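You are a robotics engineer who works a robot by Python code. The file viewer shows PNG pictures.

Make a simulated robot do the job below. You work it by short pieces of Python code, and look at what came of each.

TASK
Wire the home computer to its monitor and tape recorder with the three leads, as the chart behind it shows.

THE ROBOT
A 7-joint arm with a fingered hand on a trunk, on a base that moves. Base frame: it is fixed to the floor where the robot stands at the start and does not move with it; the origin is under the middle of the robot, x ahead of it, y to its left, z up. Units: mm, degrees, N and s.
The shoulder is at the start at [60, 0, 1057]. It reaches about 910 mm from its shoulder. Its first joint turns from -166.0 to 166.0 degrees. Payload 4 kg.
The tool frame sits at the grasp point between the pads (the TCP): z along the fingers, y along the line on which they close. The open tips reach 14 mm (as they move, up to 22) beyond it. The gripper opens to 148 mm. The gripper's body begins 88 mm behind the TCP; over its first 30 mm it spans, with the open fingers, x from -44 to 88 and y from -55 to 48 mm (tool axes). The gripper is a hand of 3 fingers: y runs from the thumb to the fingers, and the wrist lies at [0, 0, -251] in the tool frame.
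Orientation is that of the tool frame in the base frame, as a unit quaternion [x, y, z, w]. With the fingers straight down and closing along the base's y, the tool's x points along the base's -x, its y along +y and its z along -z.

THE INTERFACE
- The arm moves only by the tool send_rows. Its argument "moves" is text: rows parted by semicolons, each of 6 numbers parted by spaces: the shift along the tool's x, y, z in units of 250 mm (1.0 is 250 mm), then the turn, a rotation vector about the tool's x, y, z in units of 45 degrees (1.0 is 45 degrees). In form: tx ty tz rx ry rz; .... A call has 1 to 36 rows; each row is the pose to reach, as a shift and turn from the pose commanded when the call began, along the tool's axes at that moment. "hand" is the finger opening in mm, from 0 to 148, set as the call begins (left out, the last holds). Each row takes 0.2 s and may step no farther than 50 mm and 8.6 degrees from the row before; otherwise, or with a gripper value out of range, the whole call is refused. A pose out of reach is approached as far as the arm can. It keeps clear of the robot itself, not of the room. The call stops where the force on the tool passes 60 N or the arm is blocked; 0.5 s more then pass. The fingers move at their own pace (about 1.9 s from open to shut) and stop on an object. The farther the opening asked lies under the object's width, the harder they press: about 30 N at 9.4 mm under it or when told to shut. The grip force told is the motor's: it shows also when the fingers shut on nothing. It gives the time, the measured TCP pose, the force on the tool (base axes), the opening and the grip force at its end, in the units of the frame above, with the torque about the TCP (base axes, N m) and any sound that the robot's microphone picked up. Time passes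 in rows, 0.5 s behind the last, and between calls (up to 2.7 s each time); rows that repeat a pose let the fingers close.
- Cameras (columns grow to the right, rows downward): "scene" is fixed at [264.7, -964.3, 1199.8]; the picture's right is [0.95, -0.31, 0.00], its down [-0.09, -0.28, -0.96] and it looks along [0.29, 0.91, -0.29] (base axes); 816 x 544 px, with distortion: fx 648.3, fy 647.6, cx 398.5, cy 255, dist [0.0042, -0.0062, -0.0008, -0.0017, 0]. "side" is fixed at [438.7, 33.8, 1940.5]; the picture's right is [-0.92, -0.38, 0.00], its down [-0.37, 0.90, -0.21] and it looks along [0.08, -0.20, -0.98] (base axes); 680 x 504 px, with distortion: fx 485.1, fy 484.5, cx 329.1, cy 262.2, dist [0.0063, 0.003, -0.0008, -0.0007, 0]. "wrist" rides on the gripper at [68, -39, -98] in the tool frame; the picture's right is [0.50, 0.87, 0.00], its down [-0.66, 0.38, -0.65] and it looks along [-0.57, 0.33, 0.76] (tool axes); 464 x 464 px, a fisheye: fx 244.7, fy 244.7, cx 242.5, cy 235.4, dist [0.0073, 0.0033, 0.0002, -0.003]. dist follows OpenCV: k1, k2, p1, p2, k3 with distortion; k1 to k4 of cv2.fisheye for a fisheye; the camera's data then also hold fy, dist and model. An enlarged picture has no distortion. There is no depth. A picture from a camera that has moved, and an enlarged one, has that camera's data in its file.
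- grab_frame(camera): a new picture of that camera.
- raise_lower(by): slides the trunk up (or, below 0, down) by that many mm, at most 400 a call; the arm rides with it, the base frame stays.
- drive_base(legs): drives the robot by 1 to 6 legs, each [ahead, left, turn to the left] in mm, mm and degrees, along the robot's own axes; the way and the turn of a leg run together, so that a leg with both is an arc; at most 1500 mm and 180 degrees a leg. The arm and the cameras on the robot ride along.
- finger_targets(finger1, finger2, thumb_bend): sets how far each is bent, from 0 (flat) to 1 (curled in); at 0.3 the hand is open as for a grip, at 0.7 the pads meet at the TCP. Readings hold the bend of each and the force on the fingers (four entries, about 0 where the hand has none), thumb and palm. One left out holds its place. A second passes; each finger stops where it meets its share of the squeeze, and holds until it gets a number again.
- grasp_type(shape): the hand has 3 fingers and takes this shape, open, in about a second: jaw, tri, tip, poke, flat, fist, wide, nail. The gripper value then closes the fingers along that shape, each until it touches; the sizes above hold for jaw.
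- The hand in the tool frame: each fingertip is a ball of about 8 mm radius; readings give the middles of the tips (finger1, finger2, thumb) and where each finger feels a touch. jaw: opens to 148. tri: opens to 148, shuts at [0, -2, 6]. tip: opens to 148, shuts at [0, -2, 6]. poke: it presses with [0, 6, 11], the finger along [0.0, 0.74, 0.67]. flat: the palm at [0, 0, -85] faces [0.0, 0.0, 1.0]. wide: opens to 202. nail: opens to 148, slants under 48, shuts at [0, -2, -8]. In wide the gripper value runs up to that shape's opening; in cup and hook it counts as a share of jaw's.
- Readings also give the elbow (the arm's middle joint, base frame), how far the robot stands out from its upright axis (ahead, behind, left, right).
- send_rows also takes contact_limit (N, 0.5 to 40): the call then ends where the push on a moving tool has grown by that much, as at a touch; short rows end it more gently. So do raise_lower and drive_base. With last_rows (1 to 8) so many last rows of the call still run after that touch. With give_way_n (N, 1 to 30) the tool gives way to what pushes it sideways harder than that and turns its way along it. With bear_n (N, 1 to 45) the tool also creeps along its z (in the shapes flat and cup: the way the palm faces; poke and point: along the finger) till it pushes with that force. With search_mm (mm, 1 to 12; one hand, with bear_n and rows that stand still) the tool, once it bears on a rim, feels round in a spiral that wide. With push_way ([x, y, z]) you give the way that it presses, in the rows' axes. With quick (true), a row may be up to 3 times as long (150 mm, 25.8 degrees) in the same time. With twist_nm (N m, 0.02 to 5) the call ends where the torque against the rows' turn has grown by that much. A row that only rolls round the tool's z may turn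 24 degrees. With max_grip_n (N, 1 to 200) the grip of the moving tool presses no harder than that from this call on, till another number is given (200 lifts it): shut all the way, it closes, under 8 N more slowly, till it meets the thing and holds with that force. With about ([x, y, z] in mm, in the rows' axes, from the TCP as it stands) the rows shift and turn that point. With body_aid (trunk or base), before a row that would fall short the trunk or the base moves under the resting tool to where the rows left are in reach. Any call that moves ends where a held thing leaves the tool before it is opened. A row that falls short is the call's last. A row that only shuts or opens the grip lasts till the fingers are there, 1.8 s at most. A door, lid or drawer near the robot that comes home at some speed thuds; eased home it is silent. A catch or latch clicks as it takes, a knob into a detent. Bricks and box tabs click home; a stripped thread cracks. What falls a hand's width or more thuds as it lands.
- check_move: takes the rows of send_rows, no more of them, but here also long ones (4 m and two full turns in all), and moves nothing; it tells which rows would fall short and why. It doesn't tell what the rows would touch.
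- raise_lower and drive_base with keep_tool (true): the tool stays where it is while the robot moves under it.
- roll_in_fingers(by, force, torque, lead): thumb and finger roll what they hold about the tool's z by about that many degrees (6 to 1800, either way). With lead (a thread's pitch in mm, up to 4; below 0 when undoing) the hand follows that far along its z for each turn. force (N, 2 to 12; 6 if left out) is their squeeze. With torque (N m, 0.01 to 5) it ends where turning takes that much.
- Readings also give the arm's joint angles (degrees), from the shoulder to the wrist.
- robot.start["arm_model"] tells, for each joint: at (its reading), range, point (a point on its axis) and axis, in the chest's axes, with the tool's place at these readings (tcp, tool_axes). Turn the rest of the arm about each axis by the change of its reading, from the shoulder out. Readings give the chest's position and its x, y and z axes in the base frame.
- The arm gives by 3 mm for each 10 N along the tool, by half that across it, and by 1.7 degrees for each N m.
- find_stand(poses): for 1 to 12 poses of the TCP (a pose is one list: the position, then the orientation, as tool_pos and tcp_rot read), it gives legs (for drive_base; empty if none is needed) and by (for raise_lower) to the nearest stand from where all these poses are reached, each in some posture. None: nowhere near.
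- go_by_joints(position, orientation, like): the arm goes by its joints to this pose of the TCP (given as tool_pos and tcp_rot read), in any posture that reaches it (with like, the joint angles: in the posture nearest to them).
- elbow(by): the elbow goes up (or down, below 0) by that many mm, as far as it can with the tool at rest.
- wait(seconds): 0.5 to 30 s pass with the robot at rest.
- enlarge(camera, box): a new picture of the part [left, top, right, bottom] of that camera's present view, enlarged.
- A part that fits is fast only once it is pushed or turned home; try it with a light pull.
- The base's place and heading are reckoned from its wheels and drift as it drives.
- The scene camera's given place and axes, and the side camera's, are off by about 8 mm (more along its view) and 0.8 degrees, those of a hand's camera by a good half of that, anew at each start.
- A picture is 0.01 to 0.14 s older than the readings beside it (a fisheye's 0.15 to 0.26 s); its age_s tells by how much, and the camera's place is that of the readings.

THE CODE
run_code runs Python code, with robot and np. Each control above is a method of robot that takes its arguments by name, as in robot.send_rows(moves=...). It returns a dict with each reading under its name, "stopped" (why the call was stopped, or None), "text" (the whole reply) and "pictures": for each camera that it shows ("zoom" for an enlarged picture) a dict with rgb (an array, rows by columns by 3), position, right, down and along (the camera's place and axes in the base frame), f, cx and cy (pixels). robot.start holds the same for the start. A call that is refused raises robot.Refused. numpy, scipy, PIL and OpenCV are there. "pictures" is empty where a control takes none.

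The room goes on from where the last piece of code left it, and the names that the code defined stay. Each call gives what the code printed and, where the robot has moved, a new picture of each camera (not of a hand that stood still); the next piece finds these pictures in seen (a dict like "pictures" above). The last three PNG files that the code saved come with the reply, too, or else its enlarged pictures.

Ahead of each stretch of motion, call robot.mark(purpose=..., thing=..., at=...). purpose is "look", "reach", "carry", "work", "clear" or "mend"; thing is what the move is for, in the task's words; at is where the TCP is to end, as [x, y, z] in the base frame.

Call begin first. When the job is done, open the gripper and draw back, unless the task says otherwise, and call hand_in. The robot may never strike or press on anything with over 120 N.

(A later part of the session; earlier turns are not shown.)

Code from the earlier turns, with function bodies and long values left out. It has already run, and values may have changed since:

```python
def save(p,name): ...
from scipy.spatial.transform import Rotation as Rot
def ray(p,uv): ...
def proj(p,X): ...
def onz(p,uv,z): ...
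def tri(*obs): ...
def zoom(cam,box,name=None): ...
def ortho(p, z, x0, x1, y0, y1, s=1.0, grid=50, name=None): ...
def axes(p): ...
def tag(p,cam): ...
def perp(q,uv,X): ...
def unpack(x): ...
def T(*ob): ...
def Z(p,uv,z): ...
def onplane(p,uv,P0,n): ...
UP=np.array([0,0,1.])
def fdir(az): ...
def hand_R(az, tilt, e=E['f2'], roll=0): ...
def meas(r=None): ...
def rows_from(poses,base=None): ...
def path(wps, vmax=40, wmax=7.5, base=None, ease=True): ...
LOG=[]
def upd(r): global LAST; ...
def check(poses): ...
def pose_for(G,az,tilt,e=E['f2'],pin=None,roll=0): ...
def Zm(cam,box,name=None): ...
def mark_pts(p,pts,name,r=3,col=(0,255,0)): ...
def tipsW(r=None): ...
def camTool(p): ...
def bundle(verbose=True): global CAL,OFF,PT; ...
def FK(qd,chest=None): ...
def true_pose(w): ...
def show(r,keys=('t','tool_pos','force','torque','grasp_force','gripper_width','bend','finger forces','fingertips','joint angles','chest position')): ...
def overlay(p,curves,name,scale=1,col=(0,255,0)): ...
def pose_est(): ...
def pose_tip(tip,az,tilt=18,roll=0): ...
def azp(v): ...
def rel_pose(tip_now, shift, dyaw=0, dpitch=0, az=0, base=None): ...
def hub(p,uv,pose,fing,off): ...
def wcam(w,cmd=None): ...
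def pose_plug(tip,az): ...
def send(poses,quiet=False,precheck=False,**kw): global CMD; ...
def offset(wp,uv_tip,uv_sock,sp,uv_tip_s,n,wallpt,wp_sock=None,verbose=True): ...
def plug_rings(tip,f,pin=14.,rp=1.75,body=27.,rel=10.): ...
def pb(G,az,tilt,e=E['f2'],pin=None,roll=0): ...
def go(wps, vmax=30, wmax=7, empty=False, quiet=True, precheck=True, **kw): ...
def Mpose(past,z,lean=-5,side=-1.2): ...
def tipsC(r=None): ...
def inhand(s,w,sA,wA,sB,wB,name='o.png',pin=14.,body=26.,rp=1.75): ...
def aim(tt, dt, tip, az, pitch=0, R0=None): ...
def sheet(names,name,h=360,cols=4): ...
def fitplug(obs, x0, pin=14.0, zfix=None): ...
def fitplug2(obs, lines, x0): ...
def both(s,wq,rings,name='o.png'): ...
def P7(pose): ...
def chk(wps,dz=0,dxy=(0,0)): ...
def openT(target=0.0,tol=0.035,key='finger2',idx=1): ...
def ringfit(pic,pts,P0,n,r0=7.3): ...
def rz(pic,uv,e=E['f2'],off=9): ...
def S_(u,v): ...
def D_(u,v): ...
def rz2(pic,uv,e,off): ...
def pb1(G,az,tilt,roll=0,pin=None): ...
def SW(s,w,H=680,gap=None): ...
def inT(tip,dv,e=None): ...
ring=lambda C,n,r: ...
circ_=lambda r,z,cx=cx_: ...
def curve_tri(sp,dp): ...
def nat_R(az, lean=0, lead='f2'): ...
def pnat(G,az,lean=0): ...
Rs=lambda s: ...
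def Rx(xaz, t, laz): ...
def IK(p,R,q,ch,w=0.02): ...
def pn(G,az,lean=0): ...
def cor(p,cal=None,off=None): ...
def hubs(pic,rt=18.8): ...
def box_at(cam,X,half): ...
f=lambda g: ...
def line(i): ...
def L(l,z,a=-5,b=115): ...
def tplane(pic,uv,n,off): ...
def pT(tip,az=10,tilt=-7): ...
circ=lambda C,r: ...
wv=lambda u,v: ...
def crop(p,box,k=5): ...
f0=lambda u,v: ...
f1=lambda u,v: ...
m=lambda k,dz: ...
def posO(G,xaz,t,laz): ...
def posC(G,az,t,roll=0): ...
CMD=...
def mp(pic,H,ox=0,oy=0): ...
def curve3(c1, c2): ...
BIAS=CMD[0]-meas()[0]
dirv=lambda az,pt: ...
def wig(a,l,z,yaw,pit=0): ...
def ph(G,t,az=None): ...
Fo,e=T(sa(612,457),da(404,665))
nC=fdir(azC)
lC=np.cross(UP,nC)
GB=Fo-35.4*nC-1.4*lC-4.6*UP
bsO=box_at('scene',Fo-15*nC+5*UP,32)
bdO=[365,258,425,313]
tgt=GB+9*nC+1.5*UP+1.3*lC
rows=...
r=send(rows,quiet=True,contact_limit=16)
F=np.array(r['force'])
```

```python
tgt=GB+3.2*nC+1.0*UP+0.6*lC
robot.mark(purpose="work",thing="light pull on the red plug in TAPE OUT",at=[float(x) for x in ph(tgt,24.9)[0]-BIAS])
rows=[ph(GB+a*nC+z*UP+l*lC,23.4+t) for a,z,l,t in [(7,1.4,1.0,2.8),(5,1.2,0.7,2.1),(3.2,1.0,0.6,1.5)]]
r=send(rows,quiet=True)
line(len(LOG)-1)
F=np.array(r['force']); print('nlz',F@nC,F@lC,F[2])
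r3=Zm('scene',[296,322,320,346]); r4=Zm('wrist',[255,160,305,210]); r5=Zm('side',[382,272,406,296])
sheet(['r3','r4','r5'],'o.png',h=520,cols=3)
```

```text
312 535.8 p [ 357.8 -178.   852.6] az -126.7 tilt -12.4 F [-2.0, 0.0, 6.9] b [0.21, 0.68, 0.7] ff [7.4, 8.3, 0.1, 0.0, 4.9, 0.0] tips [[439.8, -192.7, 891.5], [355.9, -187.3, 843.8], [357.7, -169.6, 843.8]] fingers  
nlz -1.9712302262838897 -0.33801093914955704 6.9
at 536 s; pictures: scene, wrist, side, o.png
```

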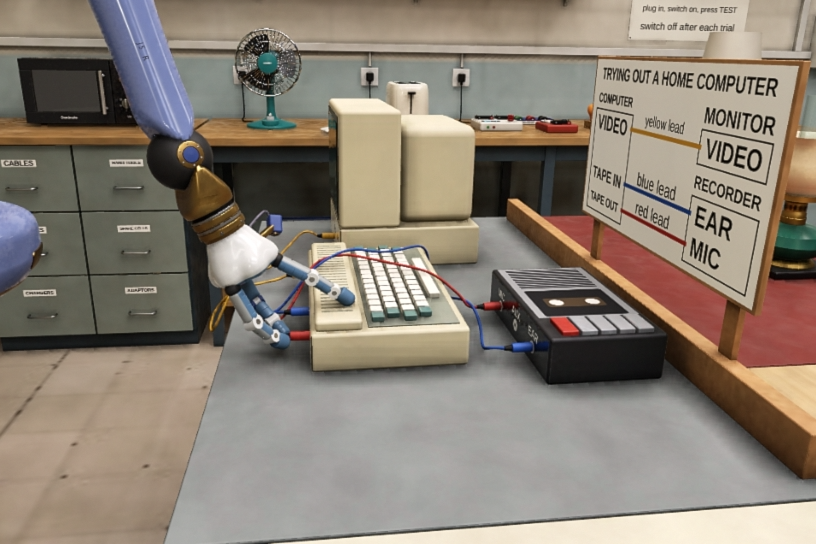

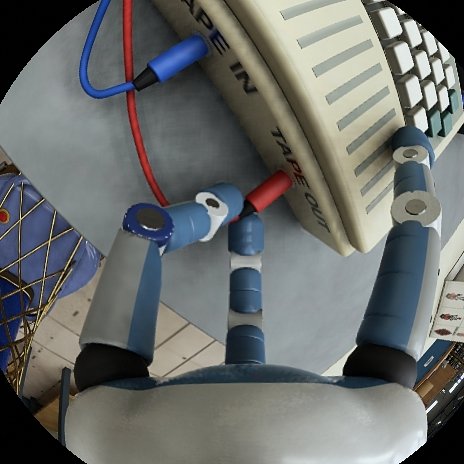

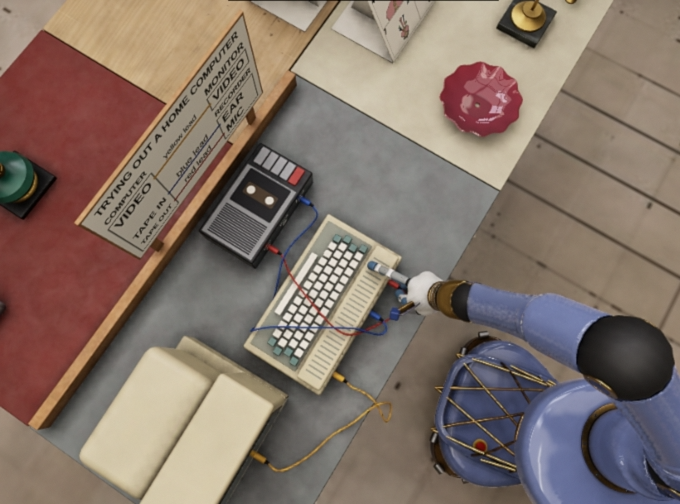

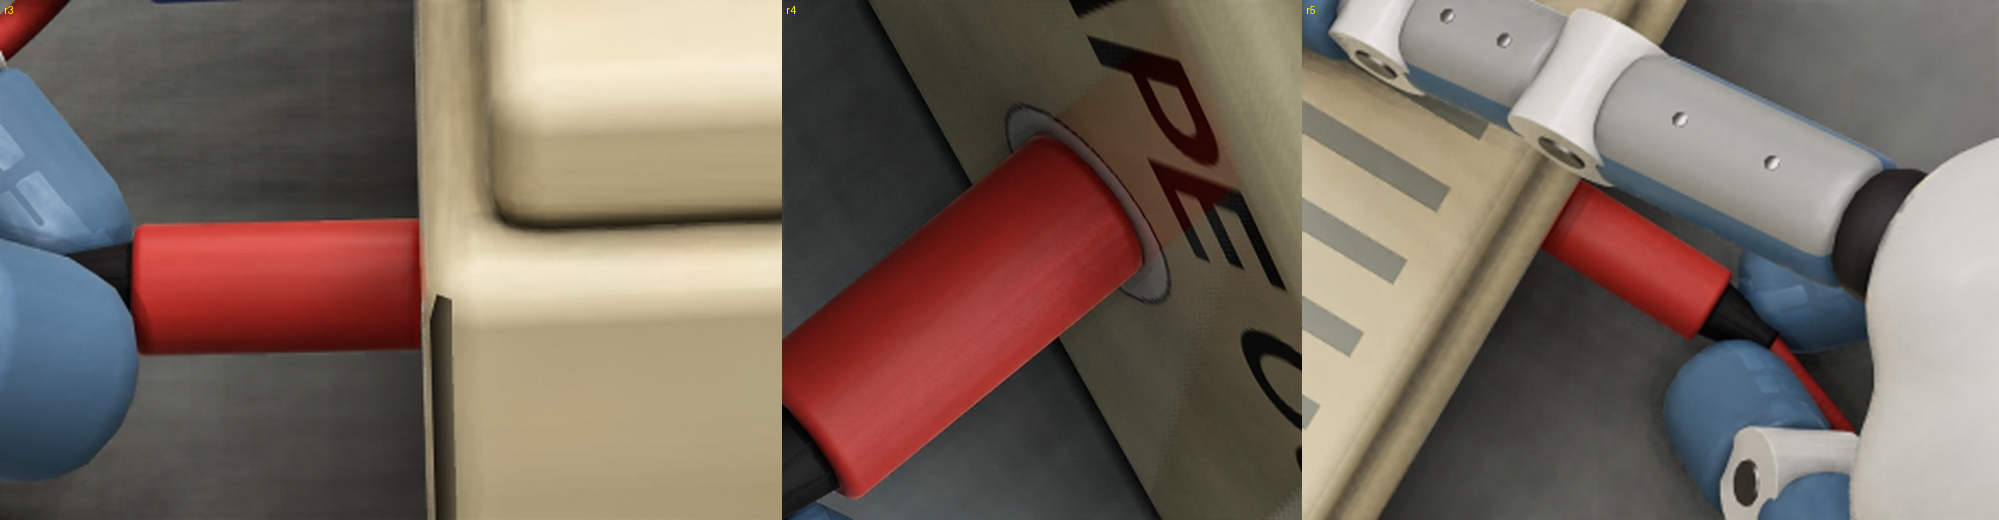

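```python
for i in list(range(57,65))+list(range(174,186))+list(range(134,139)): line(i)
y0=Zm('side',[324,364,359,394]); y1=Zm('side',[330,368,350,386]); b1=Zm('side',[364,306,384,324]); y2=Zm('side',[248,448,272,468])
sheet(['y0','y1','b1','y2'],'o.png',h=520,cols=2)
```

```text
57 92.3 p [ 341.  -183.1  852.5] az -10.3 tilt 20.8 F [-0.8, 0.6, -0.3] b [0.62, 0.01, 0.63] ff [0.1, 0.0, 0.1, 0.0, 0.0, 0.0] tips [[335.6, -162.4, 842.8], [438.6, -201.5, 905.5], [329.2, -201.1, 842.7]] fingers  
58 93.5 p [ 338.5 -184.2  850.5] az -10.4 tilt 20.7 F [-4.3, -1.3, -0.5] b [0.66, 0.01, 0.7] ff [6.8, 0.0, 0.0, 0.0, 9.7, 0.0] tips [[338.7, -171.2, 841.0], [436.2, -202.7, 903.3], [337.1, -189.8, 843.7]] fingers  
59 95.9 p [ 344.5 -184.1  851.7] az -10.5 tilt 20.6 F [-9.2, -0.3, 0.6] b [0.67, 0.01, 0.7] ff [7.6, 0.0, 0.0, 0.0, 12.0, 0.0] tips [[344.0, -172.6, 841.9], [442.2, -202.8, 904.3], [341.7, -191.3, 845.2]] fingers  SNAP
60 97.6 p [ 343.8 -185.1  853. ] az -10.4 tilt 20.8 F [3.3, -2.7, -0.2] b [0.67, 0.01, 0.7] ff [7.5, 0.1, 0.0, 0.0, 8.9, 0.1] tips [[346.5, -173.2, 844.6], [441.4, -203.6, 906.0], [342.5, -189.9, 846.2]] fingers  
61 98.7 p [ 343.1 -184.1  853.1] az -10.4 tilt 20.8 F [-0.6, 0.2, 0.4] b [0.62, 0.01, 0.62] ff [0.1, 0.0, 0.1, 0.0, 0.0, 0.0] tips [[338.4, -164.1, 843.6], [440.7, -202.6, 906.1], [332.2, -201.0, 843.1]] fingers  
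62 100.4 p [ 355.9 -186.9  937.1] az -10.4 tilt 20.8 F [-0.2, -0.3, -0.4] b [0.62, 0.01, 0.62] ff [0.0, 0.0, 0.0, 0.1, 0.0, 0.0] tips [[351.4, -164.7, 927.0], [453.5, -205.4, 990.1], [345.0, -203.8, 927.1]] fingers  
63 102.0 p [ 495.6 -298.7  937.2] az -10.4 tilt 20.7 F [-0.3, 0.3, 0.1] b [0.62, 0.01, 0.62] ff [0.0, 0.0, 0.0, 0.0, 0.0, 0.0] tips [[491.1, -276.5, 927.1], [593.3, -317.2, 990.0], [484.7, -315.6, 927.2]] fingers  
64 104.5 p [ 629.5 -141.3  903.6] az -11.0 tilt 10.2 F [0.1, 0.9, 0.3] b [0.62, 0.01, 0.62] ff [0.0, 0.0, 0.0, 0.1, 0.0, 0.1] tips [[623.6, -118.8, 895.1], [734.8, -162.3, 937.4], [616.7, -157.8, 895.3]] fingers  
174 289.5 p [389.1  59.4 852.4] az -11.3 tilt 26.5 F [-1.1, -0.5, 10.2] b [0.64, 0.22, 0.71] ff [11.6, 10.3, 0.0, 0.0, 10.9, 0.0] tips [[391.3, 74.4, 842.1], [471.0, 43.4, 891.1], [388.0, 54.6, 847.5]] fingers  
175 290.9 p [388.9  55.4 850.9] az -8.8 tilt 26.8 F [1.3, -1.8, 11.7] b [0.64, 0.22, 0.7] ff [10.3, 10.8, 0.0, 0.1, 9.7, 0.0] tips [[389.5, 71.0, 839.4], [470.0, 41.9, 890.3], [388.8, 53.6, 849.8]] fingers  
176 292.6 p [396.1  51.6 849. ] az -7.8 tilt 31.3 F [-6.5, -0.3, 8.7] b [0.63, 0.26, 0.71] ff [10.9, 8.1, 0.1, 0.0, 13.6, 0.0] tips [[394.9, 66.9, 835.9], [471.2, 41.1, 890.8], [396.3, 52.1, 850.0]] fingers  SNAP
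177 293.2 p [395.1  51.5 852.1] az -7.7 tilt 30.5 F [-4.0, -3.5, 6.8] b [0.63, 0.27, 0.71] ff [10.7, 7.9, 0.0, 0.0, 14.6, 0.0] tips [[393.8, 66.8, 839.0], [470.3, 41.5, 892.0], [395.3, 52.0, 853.1]] fingers  
178 294.4 p [396.3  55.4 847.9] az -7.5 tilt 29.2 F [-4.6, 2.5, 0.0] b [0.68, 0.09, 0.69] ff [5.5, 0.1, 0.0, 0.1, 3.2, 0.0] tips [[393.7, 63.9, 837.7], [484.0, 43.9, 907.0], [393.4, 47.3, 840.0]] fingers  
179 296.6 p [393.3  57.6 847.1] az -7.9 tilt 26.9 F [0.4, 0.5, -0.5] b [0.71, 0.09, 0.7] ff [5.6, 0.0, 0.1, 0.0, 0.1, 0.0] tips [[392.4, 61.0, 840.0], [482.6, 43.9, 901.5], [390.2, 47.6, 838.2]] fingers stopped in row 5: the held thi 
180 297.5 p [394.1  57.3 848. ] az -7.9 tilt 26.8 F [0.2, 0.2, 0.4] b [0.62, 0.09, 0.62] ff [0.1, 0.1, 0.1, 0.1, 0.0, 0.0] tips [[388.4, 76.7, 837.3], [485.0, 45.0, 903.5], [384.9, 38.9, 837.1]] fingers  
181 299.4 p [412.4  55.7 855.2] az -11.2 tilt 24.1 F [0.4, 0.0, 1.1] b [0.62, 0.08, 0.62] ff [0.1, 0.0, 0.1, 0.0, 0.0, 0.0] tips [[407.4, 76.8, 845.0], [503.5, 38.0, 906.1], [401.6, 37.9, 844.6]] fingers  
182 300.5 p [409.5  57.3 855.5] az -11.0 tilt 24.0 F [-2.9, 2.3, 0.5] b [0.66, 0.08, 0.68] ff [9.0, 0.1, 0.0, 0.0, 8.1, 0.0] tips [[410.5, 69.0, 846.3], [500.7, 39.8, 906.2], [405.4, 48.9, 848.3]] fingers  
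183 301.5 p [413.5  57.7 855.3] az -11.1 tilt 24.0 F [-4.3, 3.0, 0.0] b [0.66, 0.08, 0.67] ff [9.0, 0.0, 0.0, 0.0, 7.5, 0.1] tips [[415.4, 70.6, 845.6], [504.7, 40.2, 906.0], [410.0, 49.9, 848.7]] fingers  
184 302.6 p [406.8  56.6 853.9] az -11.3 tilt 23.9 F [5.2, -0.2, 0.5] b [0.65, 0.08, 0.68] ff [7.9, 0.1, 0.0, 0.0, 7.1, 0.0] tips [[411.5, 70.7, 845.3], [498.0, 38.7, 904.4], [403.2, 50.5, 848.5]] fingers  
185 303.6 p [404.9  56.9 854.5] az -11.2 tilt 23.8 F [0.1, -0.4, -0.2] b [0.6, 0.08, 0.6] ff [0.0, 0.0, 0.1, 0.0, 0.0, 0.0] tips [[401.8, 81.1, 842.8], [496.3, 39.1, 904.9], [391.1, 36.2, 843.8]] fingers  
134 222.8 p [ 647.3 -151.2  853.1] az -11.6 tilt 25.1 F [-3.9, 1.2, 8.1] b [0.68, 0.24, 0.7] ff [5.3, 5.9, 0.1, 0.1, 5.9, 0.2] tips [[646.2, -141.4, 844.7], [727.5, -169.6, 887.3], [643.5, -161.1, 842.4]] fingers  SNAP
135 225.0 p [ 644.  -149.5  856.5] az -11.9 tilt 29.2 F [0.5, -0.2, 4.3] b [0.7, 0.31, 0.69] ff [5.0, 2.3, 0.1, 0.0, 3.7, 0.0] tips [[644.6, -142.9, 849.6], [715.4, -167.1, 887.9], [642.5, -156.1, 850.4]] fingers stopped in row 6: the held thi 
136 226.1 p [ 644.5 -149.3  854.9] az -11.7 tilt 28.9 F [0.0, 0.0, -0.5] b [0.63, 0.22, 0.63] ff [0.0, 0.0, 0.0, 0.1, 0.0, 0.1] tips [[642.0, -128.8, 845.3], [723.2, -166.8, 898.7], [634.8, -166.5, 845.0]] fingers  
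137 228.2 p [ 650.3 -210.4  978.9] az -16.8 tilt 23.9 F [0.1, 0.2, -0.2] b [0.63, 0.22, 0.63] ff [0.0, 0.0, 0.1, 0.0, 0.0, 0.0] tips [[648.8, -189.5, 970.0], [730.6, -234.9, 1013.6], [638.3, -226.4, 969.5]] fingers  
138 229.1 p [ 650.3 -210.3  978.7] az -16.7 tilt 23.8 F [0.0, 0.2, -0.7] b [0.34, 0.3, 0.35] ff [0.1, 0.0, 0.0, 0.1, 0.1, 0.0] tips [[639.7, -139.7, 957.6], [725.4, -233.6, 1006.2], [600.7, -263.8, 956.5]] nail
at 536 s; pictures: o.png
```

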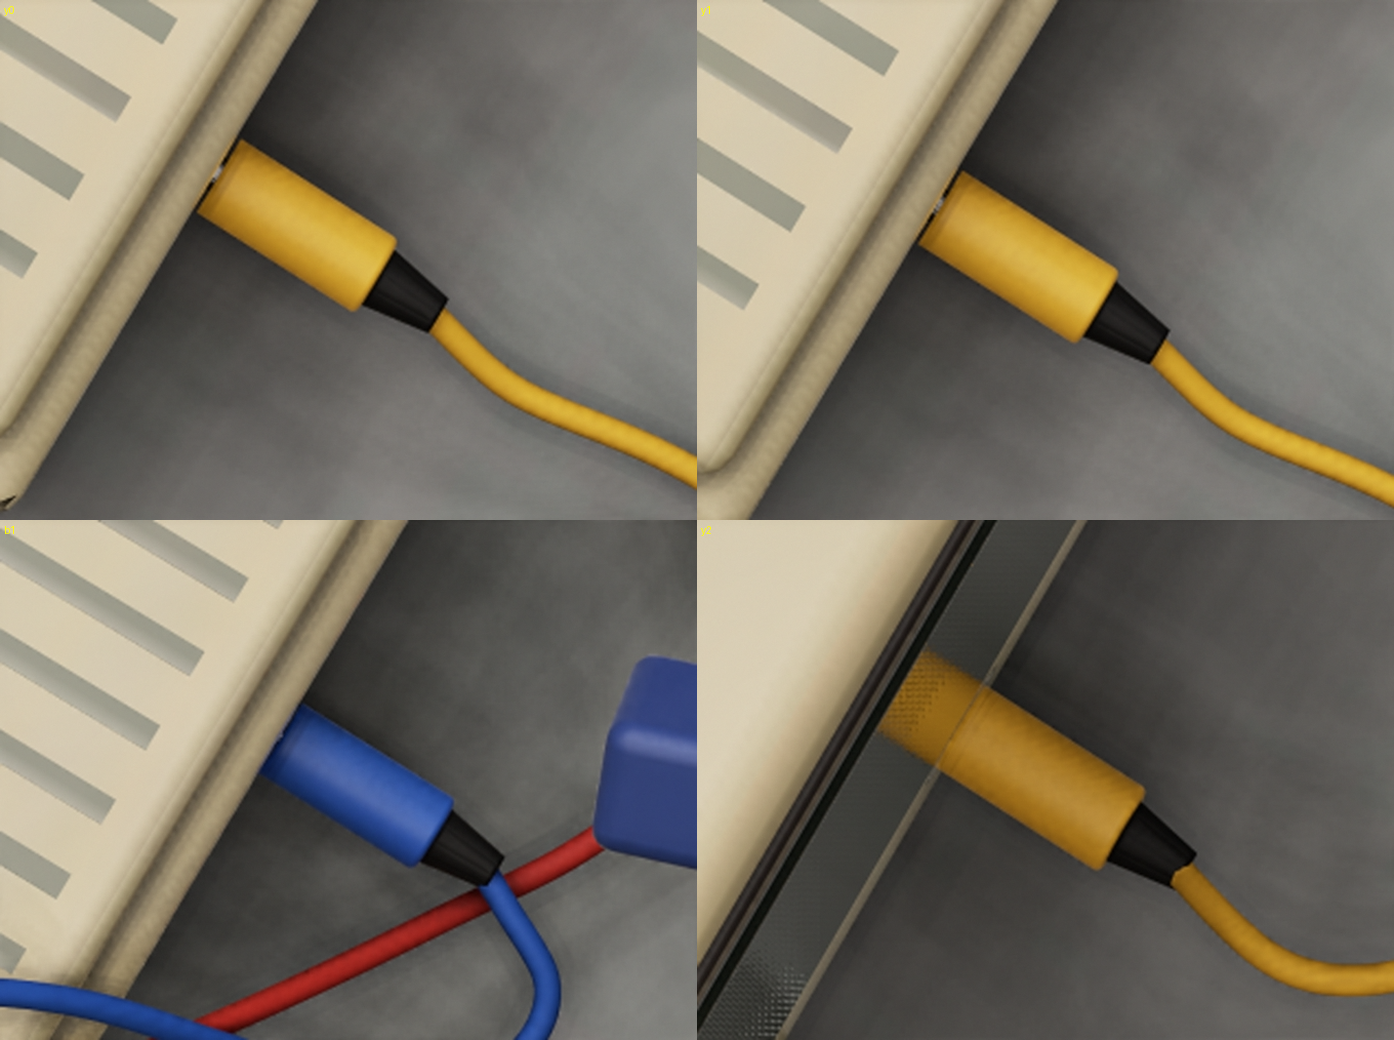

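View /workdir/runs/start0/o.png

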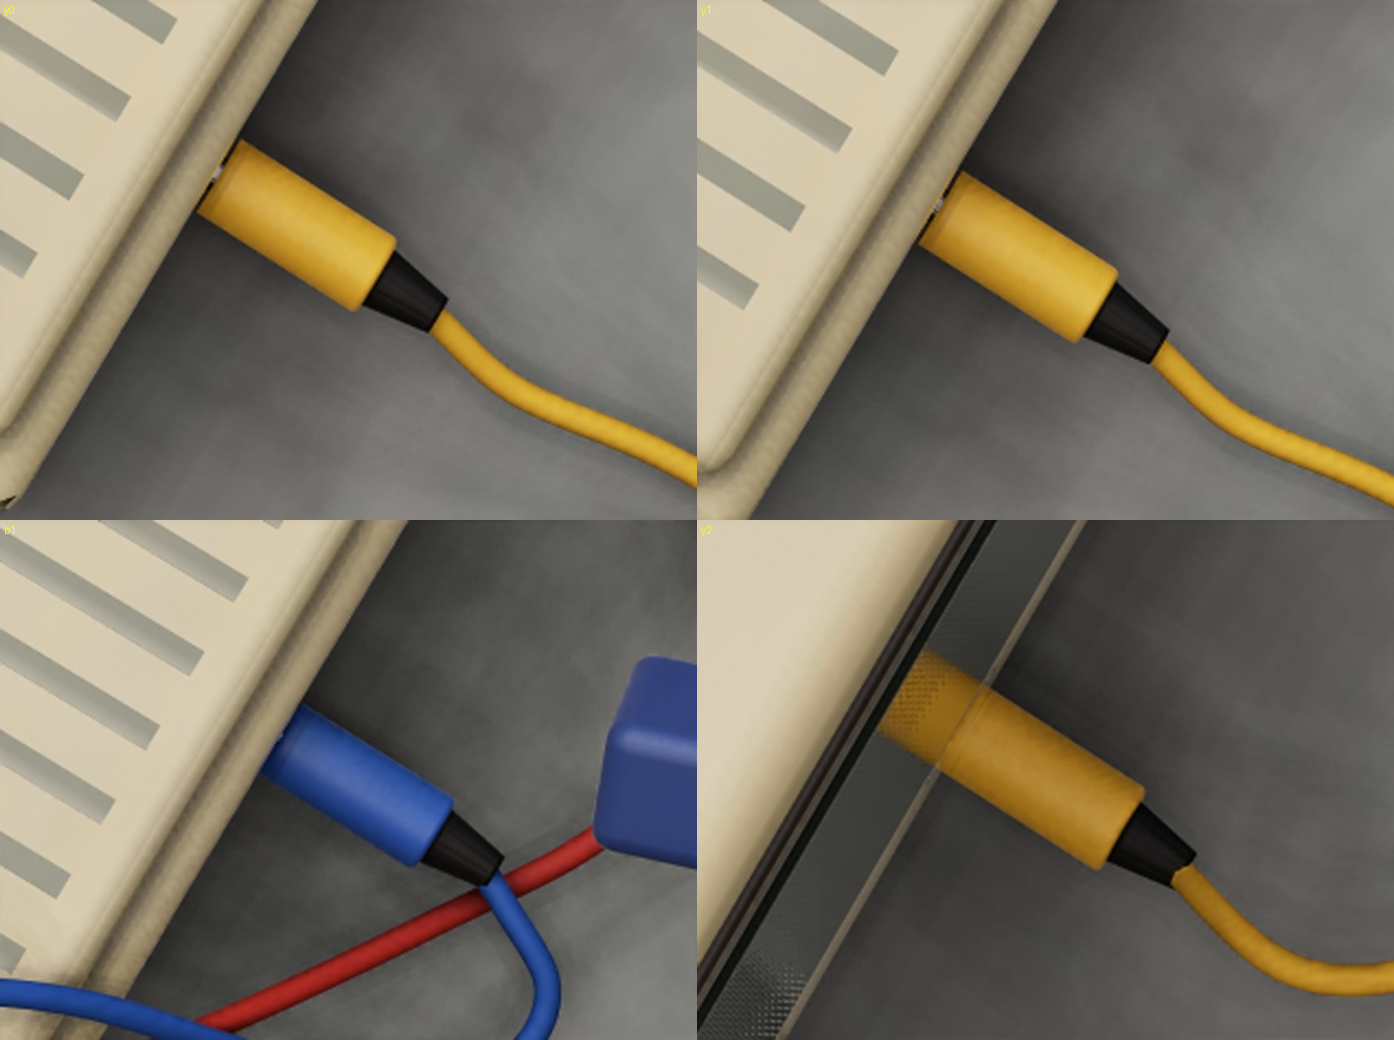

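```python
def plug_axis(pic,colfn):
    im=np.asarray(pic['rgb']).astype(float)
    m=colfn(im)
    from scipy import ndimage as ni
    m=ni.binary_opening(m,iterations=int(max(2,im.shape[0]/45)))
    lab,n=ni.label(m); sz=ni.sum(m,lab,range(1,n+1)); m=lab==(1+np.argmax(sz))
    m=ni.binary_dilation(m,iterations=int(max(2,im.shape[0]/45)))&colfn(im)
    v,u=np.nonzero(m)
    idx=np.random.RandomState(0).choice(len(u),min(len(u),3000),replace=False)
    X=np.array([onz(cor(pic),(u[i],v[i]),846.3) for i in idx])
    n_=X@nC; l_=X@lC
    return np.percentile(n_,[0.3,99.7]),np.percentile(l_,[0.5,99.5]),m
yel=lambda im:(im[...,0]>110)&(im[...,2]<0.48*im[...,0])&(im[...,1]>0.55*im[...,0])
red=lambda im:(im[...,0]>60)&(im[...,1]<0.45*im[...,0])&(im[...,2]<0.45*im[...,0])
blu=lambda im:(im[...,2]>60)&(im[...,0]<0.5*im[...,2])&(im[...,1]<0.62*im[...,2])
for nm,pic,fn in (('y',y1,yel),('r',r5,red),('b',b1,blu)):
    a_,b_,m_=plug_axis(pic,fn); print(nm,'n',a_,'l',b_,'lc',b_.mean(),'len',a_[1]-a_[0],'w',b_[1]-b_[0])
tw=tipsW(); print('tips n',tw@nC,'l',tw@lC,'z',tw[:,2]); print('Fo n,l',Fo@nC,Fo@lC)
```

```text
y n [389.06 414.71] l [122.87 134.37] lc 128.62159797316303 len 25.64400646588956 w 11.5049360255896
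r n [391.74 417.28] l [-120.76 -108.9 ] lc -114.83100945127228 len 25.53791978113611 w 11.85282722031306
b n [390.71 416.18] l [-36.1  -24.48] lc -30.290013731485754 len 25.472435900958487 w 11.6151976136994
tips n [466.09 382.42 381.25] l [-115.62 -124.43 -106.7 ] z [891.46 843.78 843.8 ]
Fo n,l 412.09632450765884 -114.60200402819478
at 536 s; pictures: none, as the robot has not moved
```

```python
Gnow=GB+3.2*nC+1.0*UP+0.6*lC
robot.mark(purpose="clear",thing="red plug in TAPE OUT",at=[float(x) for x in ph(Gnow,24.9)[0]-BIAS])
r=upd(robot.finger_targets(finger2=0.62,thumb_bend=0.62,finger1=0.24)); line(len(LOG)-1)
GY=(389.06-8.3)*nC+(128.62-0.5)*lC+839.7*UP
azY=-9.4
wps=[ph(Gnow+4*nC+10*UP,28.5),ph(Gnow+7*nC+40*UP,29.4),ph(Gnow+8*nC+25*lC+92*UP,29.4),
     ph((Gnow+GY)/2+8*nC+105*UP,29.4),ph(GY+8.5*nC-28*lC+80*UP,29.4,azY),ph(GY+8.5*nC+26*UP,29.4,azY)]
pa=path(wps,vmax=28,wmax=6)
print(len(pa),robot.check_move(moves=rows_from(pa))['text'])
for p_,R_ in pa: print(np.round(p_-BIAS,1))
r3=Zm('scene',bsO); r4=Zm('wrist',[140,130,320,290]); r5=Zm('side',bdO)
sheet(['r3','r4','r5'],'o.png',h=520,cols=3)
```

```text
313 537.1 p [ 360.2 -177.1  851.7] az -126.6 tilt -12.3 F [2.5, 2.3, 5.7] b [0.2, 0.62, 0.61] ff [5.6, 0.1, 0.1, 0.0, 0.1, 0.1] tips [[444.1, -190.3, 890.9], [351.9, -194.3, 841.2], [355.0, -155.8, 841.2]] fingers  
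16 every row is in reach
fingertips at the last pose, as now bent (base frame): [[488.0, 47.0, 919.0], [399.0, 43.0, 863.0], [403.0, 81.0, 863.0]]
[ 359.5 -178.7  854. ]
[ 362.6 -179.3  877.5]
[ 364.7 -177.4  902.8]
[ 366.5 -167.8  926.4]
[ 369.8 -149.3  942.5]
[ 374.2 -124.7  947.9]
[378.5 -99.7 951. ]
[382.8 -74.5 952.7]
[387.3 -49.3 952.6]
[391.9 -24.4 949.1]
[396.3  -0.1 942.7]
[400.6  23.3 933.1]
[404.   42.5 917. ]
[405.9  54.  894.3]
[406.7  58.7 879.7]
[407.   60.2 873.5]
at 537 s; pictures: scene, wrist, side, o.png
```

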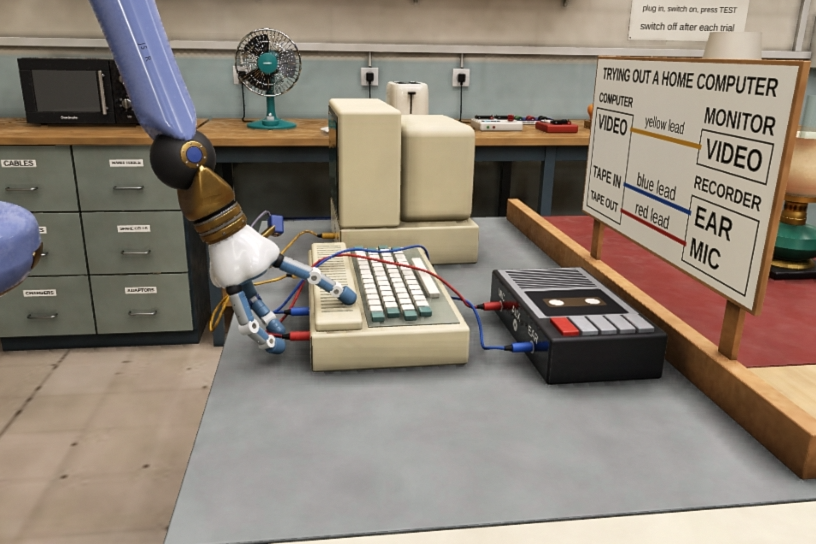

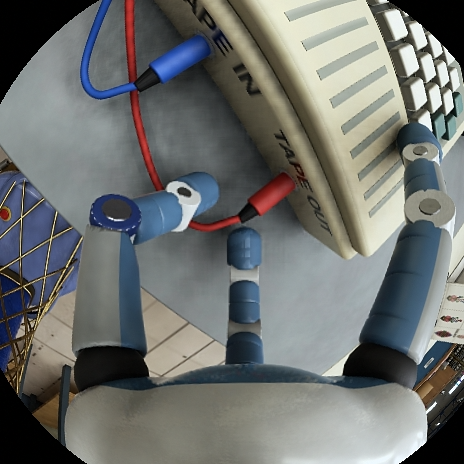

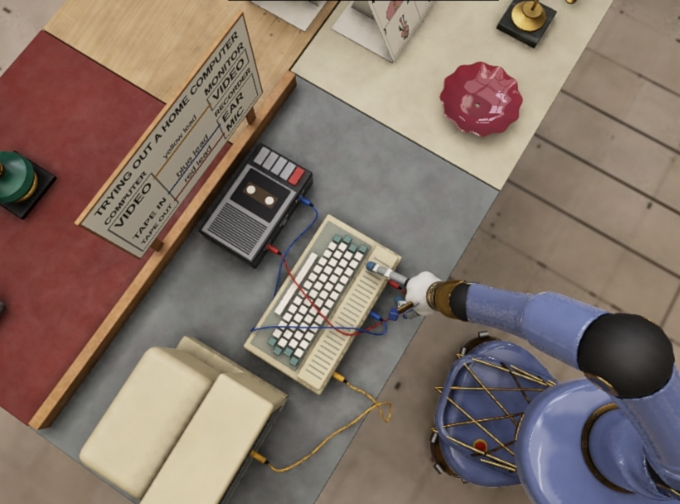

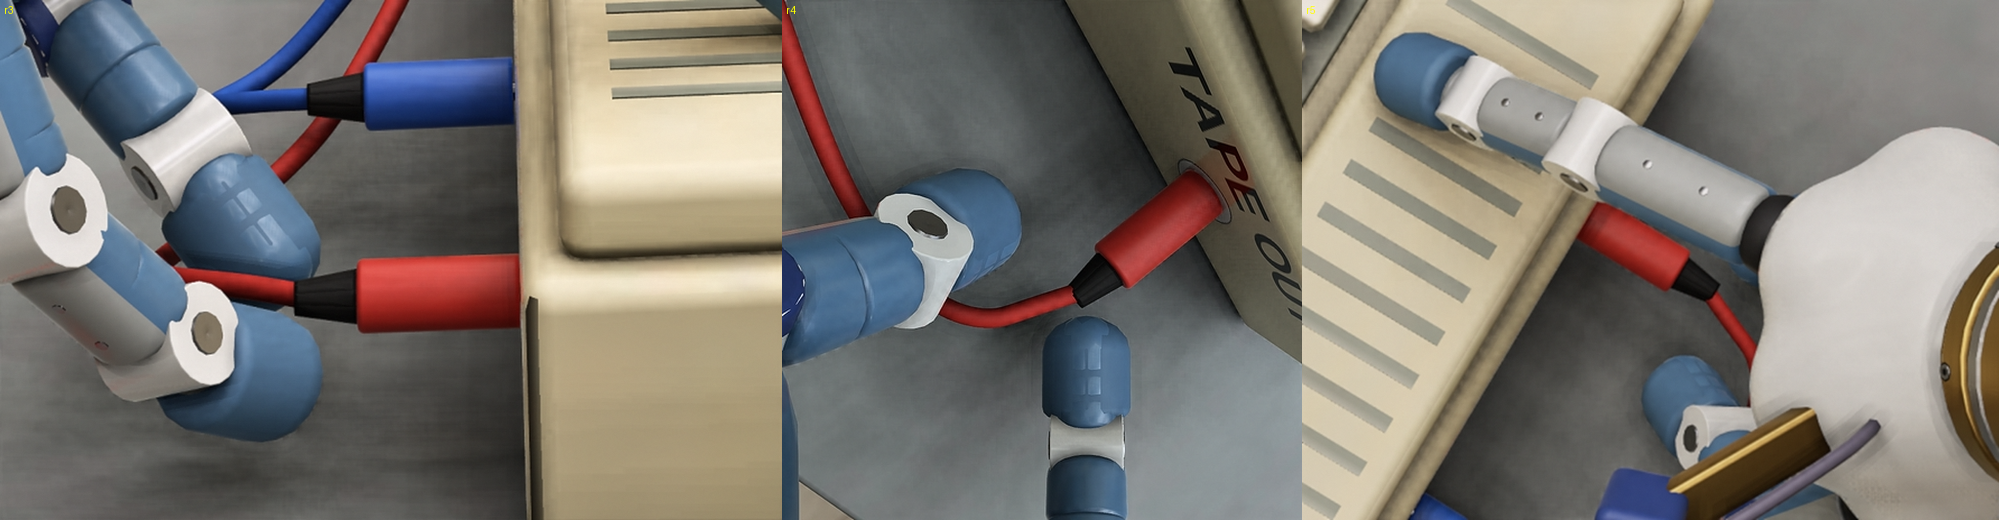

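```python
sd=tag(seen['side'],'side'); sc=tag(seen['scene'],'scene')
for z in (830,880,950,1090): print(z,Z(sd,(287,398),z),Z(sd,(281,412),z))
print(T((sd,(287,398)),(sc,(341,232))))
p_,R_=pa[-1]; print('cam',p_-BIAS+R_@np.array([68,-39,-98.]))
p_,R_=pa[-5]; print('cam',p_-BIAS+R_@np.array([68,-39,-98.]))
Wred=Zm('wrist',[215,150,315,250]); save(Wred,'wred.png'); print(Wred['rgb'].shape)
```

```text
830 [506.  144.5 830. ] [506.4 177.  830. ]
880 [502.9 140.2 880. ] [503.3 171.2 880. ]
950 [498.5 134.2 950. ] [498.9 163.1 950. ]
1090 [ 489.9  122.2 1090. ] [ 490.2  147.  1090. ]
(array([504.1, 139.1, 889. ]), array([1.8, 1.8]))
cam [404.43 129.33 978.24]
cam [ 398.09   92.39 1037.85]
(464, 464, 3)
at 537 s; pictures: wred.png
```

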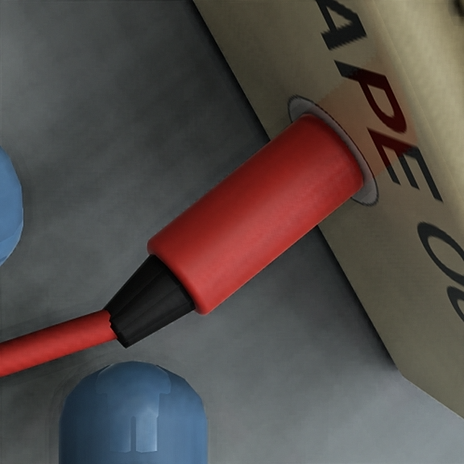

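```python
wps=[ph(Gnow+2*nC+10*UP,28.5),ph(Gnow+6*nC+40*UP,29.4),ph(Gnow+8*nC+25*lC+92*UP,29.4),
     ph((Gnow+GY)/2+8*nC+105*UP,29.4),ph(GY+8.5*nC-28*lC+80*UP,29.4,azY),ph(GY+8.5*nC+22*UP,29.4,azY)]
robot.mark(purpose="reach",thing="yellow plug in the computer's VIDEO socket",at=[float(x) for x in ph(GY,23.4,azY)[0]-BIAS])
r=go(wps,vmax=28,wmax=6,empty=True)
line(len(LOG)-1)
w0=Zm('wrist',[140,110,340,310]); s0=Zm('scene',[262,230,342,310]); d0=Zm('side',[310,340,380,405])
sheet(['w0','s0','d0'],'o.png',h=520,cols=3)
```

```text
314 540.7 p [408.8  62.3 870.2] az -126.0 tilt -14.2 F [0.7, -0.5, -0.1] b [0.31, 0.62, 0.61] ff [0.1, 0.0, 0.0, 0.0, 0.0, 0.0] tips [[479.4, 47.4, 902.1], [398.7, 43.8, 859.1], [404.3, 83.6, 859.3]] fingers
at 541 s; pictures: scene, wrist, side, o.png
```

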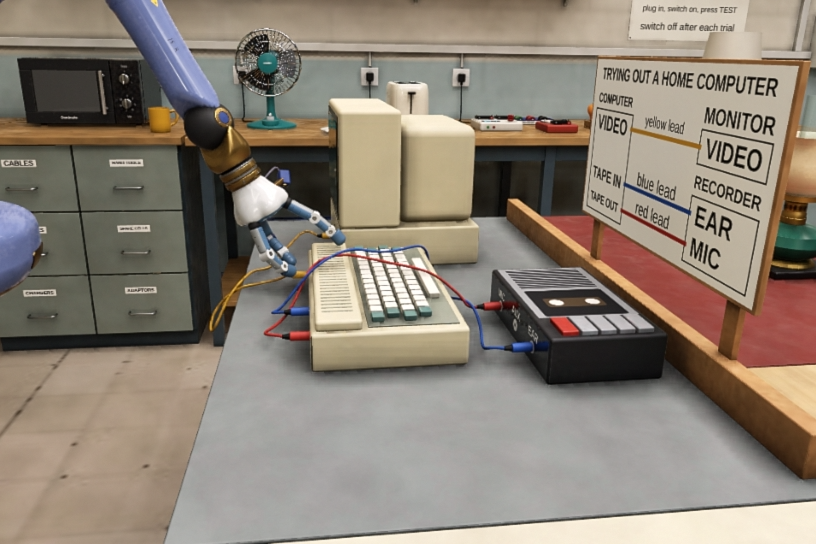

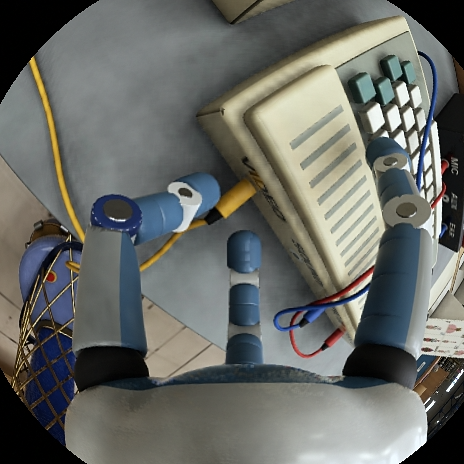

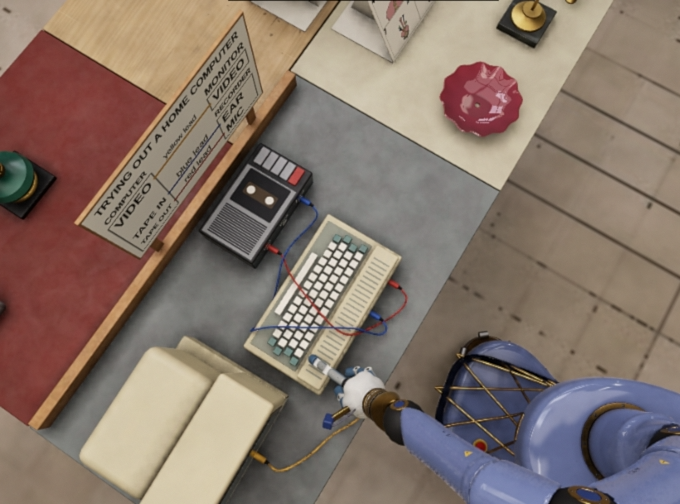

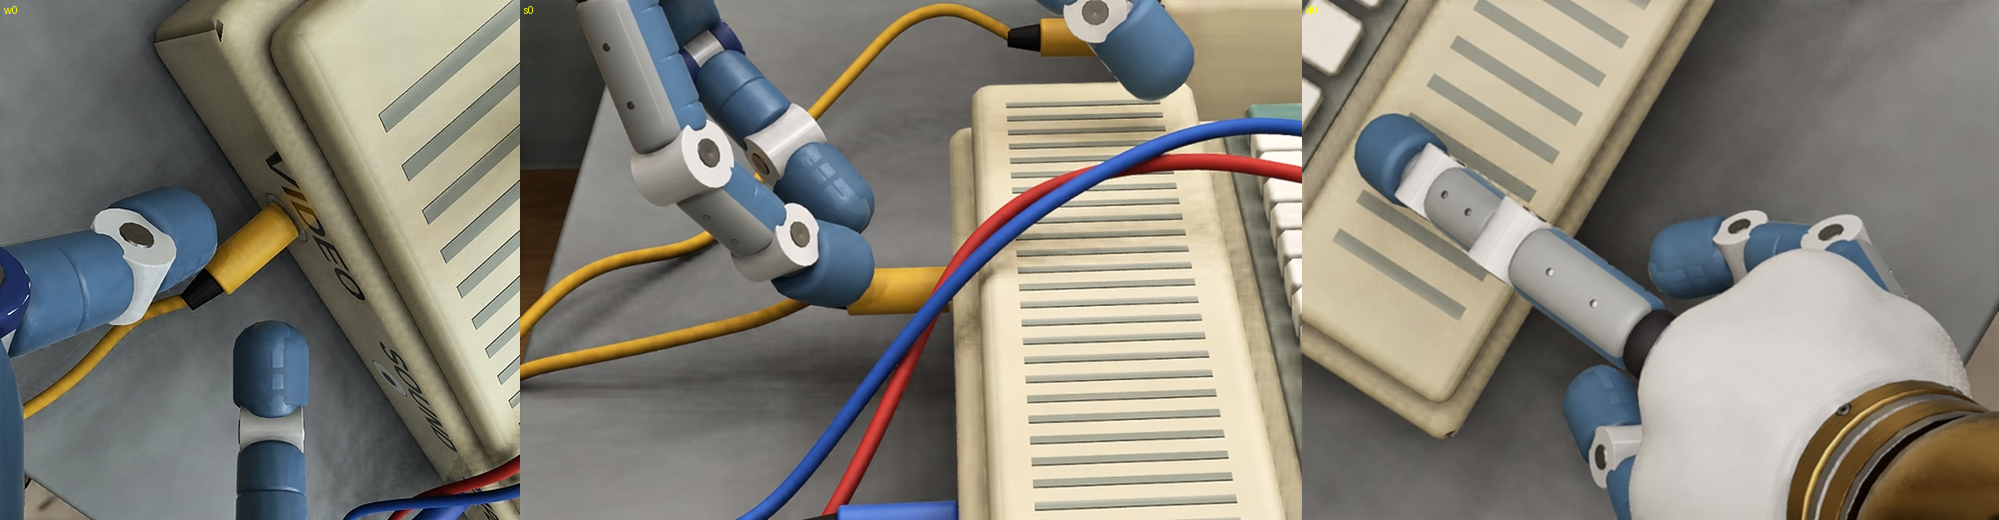

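```python
Wy=Zm('wrist',[190,150,280,240]); save(Wy,'wy.png')
sheet(['Wred','Wy'],'o.png',h=928,cols=2)
```

```text
at 541 s; pictures: wy.png, o.png
```

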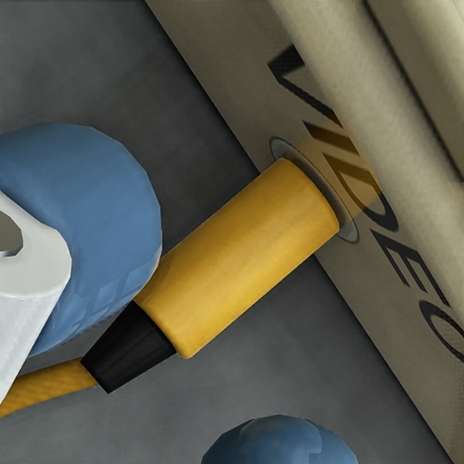

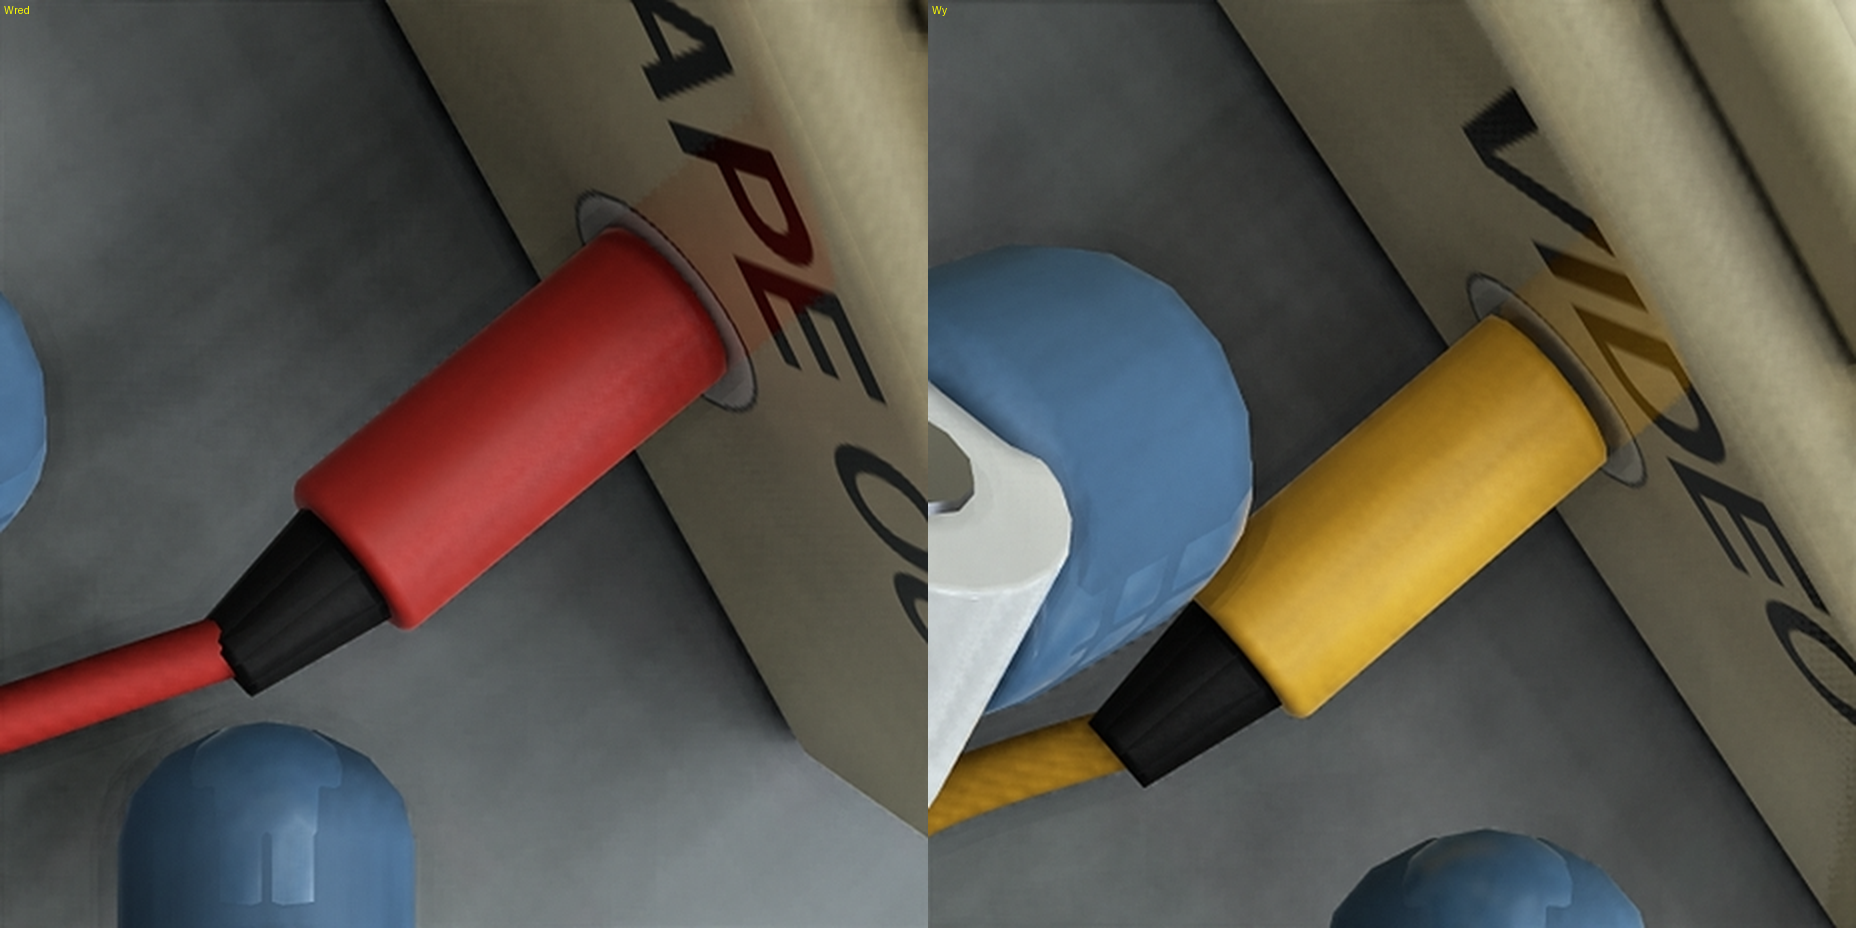

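View /workdir/runs/start0/o.png

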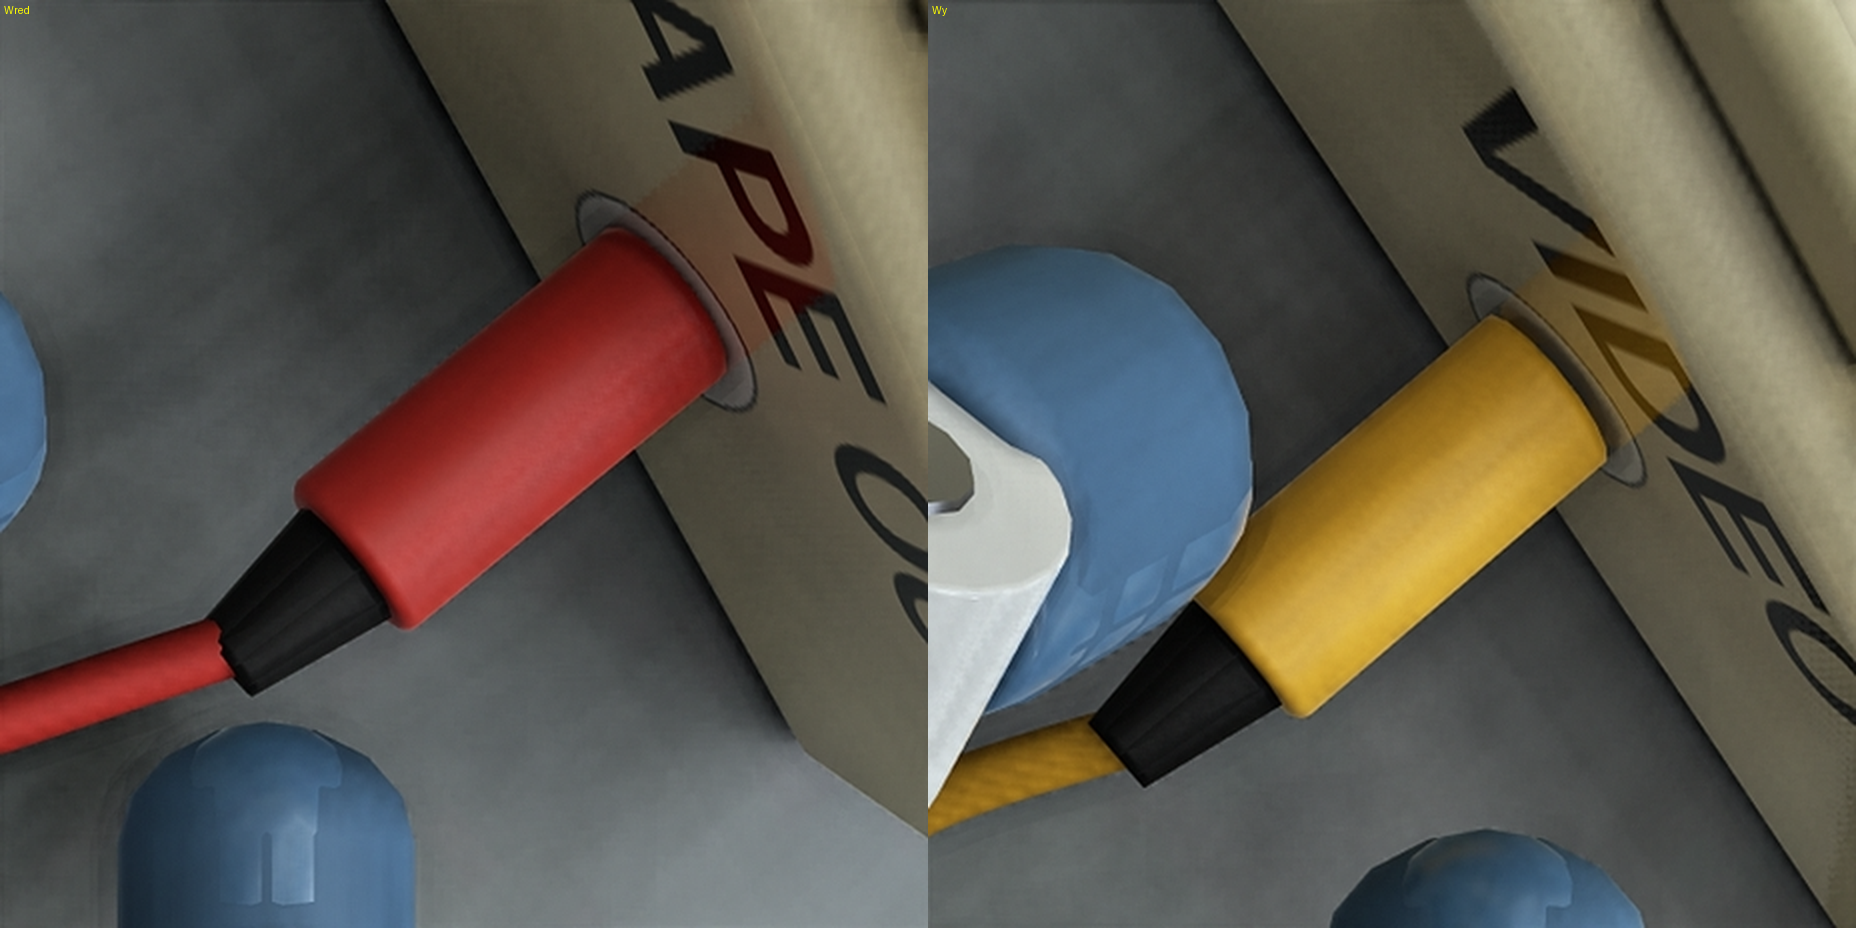

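```python
mr=mp(Wred,928); my=mp(Wy,928,928,0)
def nl(X): return np.round([X@nC,X@lC,X[2]],1)
for nm,m_,pts in (('red',mr,[((583,192),(750,409)),((210,622),(252,696))]),('yel',my,[((1472,275),(1642,485)),((1089,722),(1145,787))])):
    for a_,b_ in pts:
        A_=Z(*m_(*a_),844.3); B_=Z(*m_(*b_),844.3); print(nm,nl((A_+B_)/2),np.linalg.norm(A_-B_))
print('GY',nl(GY),'GB',nl(GB))
print('cmd',CMD[0]-BIAS,'meas',meas()[0], 'drot',Rot.from_matrix(meas()[1]@CMD[1].T).as_rotvec(degrees=True))
# side camera: fingertips vs. measured
tw=tipsW(); print(nl(tw[1]),nl(tw[2]),nl((tw[1]+tw[2])/2))
md=mp(d0,520,1302,0)
print(nl(Z(*md(1675,262),tw[1][2])),nl(Z(*md(1592,395),tw[2][2])))
```

```text
red [ 420.4 -116.3  844.3] 20.500975586542218
red [ 384.7 -116.9  844.3] 6.209669878504
yel [413.1 131.2 844.3] 18.617196351760374
yel [377.5 130.9 844.3] 5.770615218501405
GY [380.8 128.1 839.7] GB [ 376.7 -116.   839.7]
cmd [406.96  60.22 869.53] meas [408.8  62.3 870.2] drot [0.12 0.15 0.14]
[385.6 110.5 859.1] [384.4 150.7 859.3] [385.  130.6 859.2]
[388.7 109.9 859.1] [389.4 151.8 859.3]
at 541 s; pictures: none, as the robot has not moved
```

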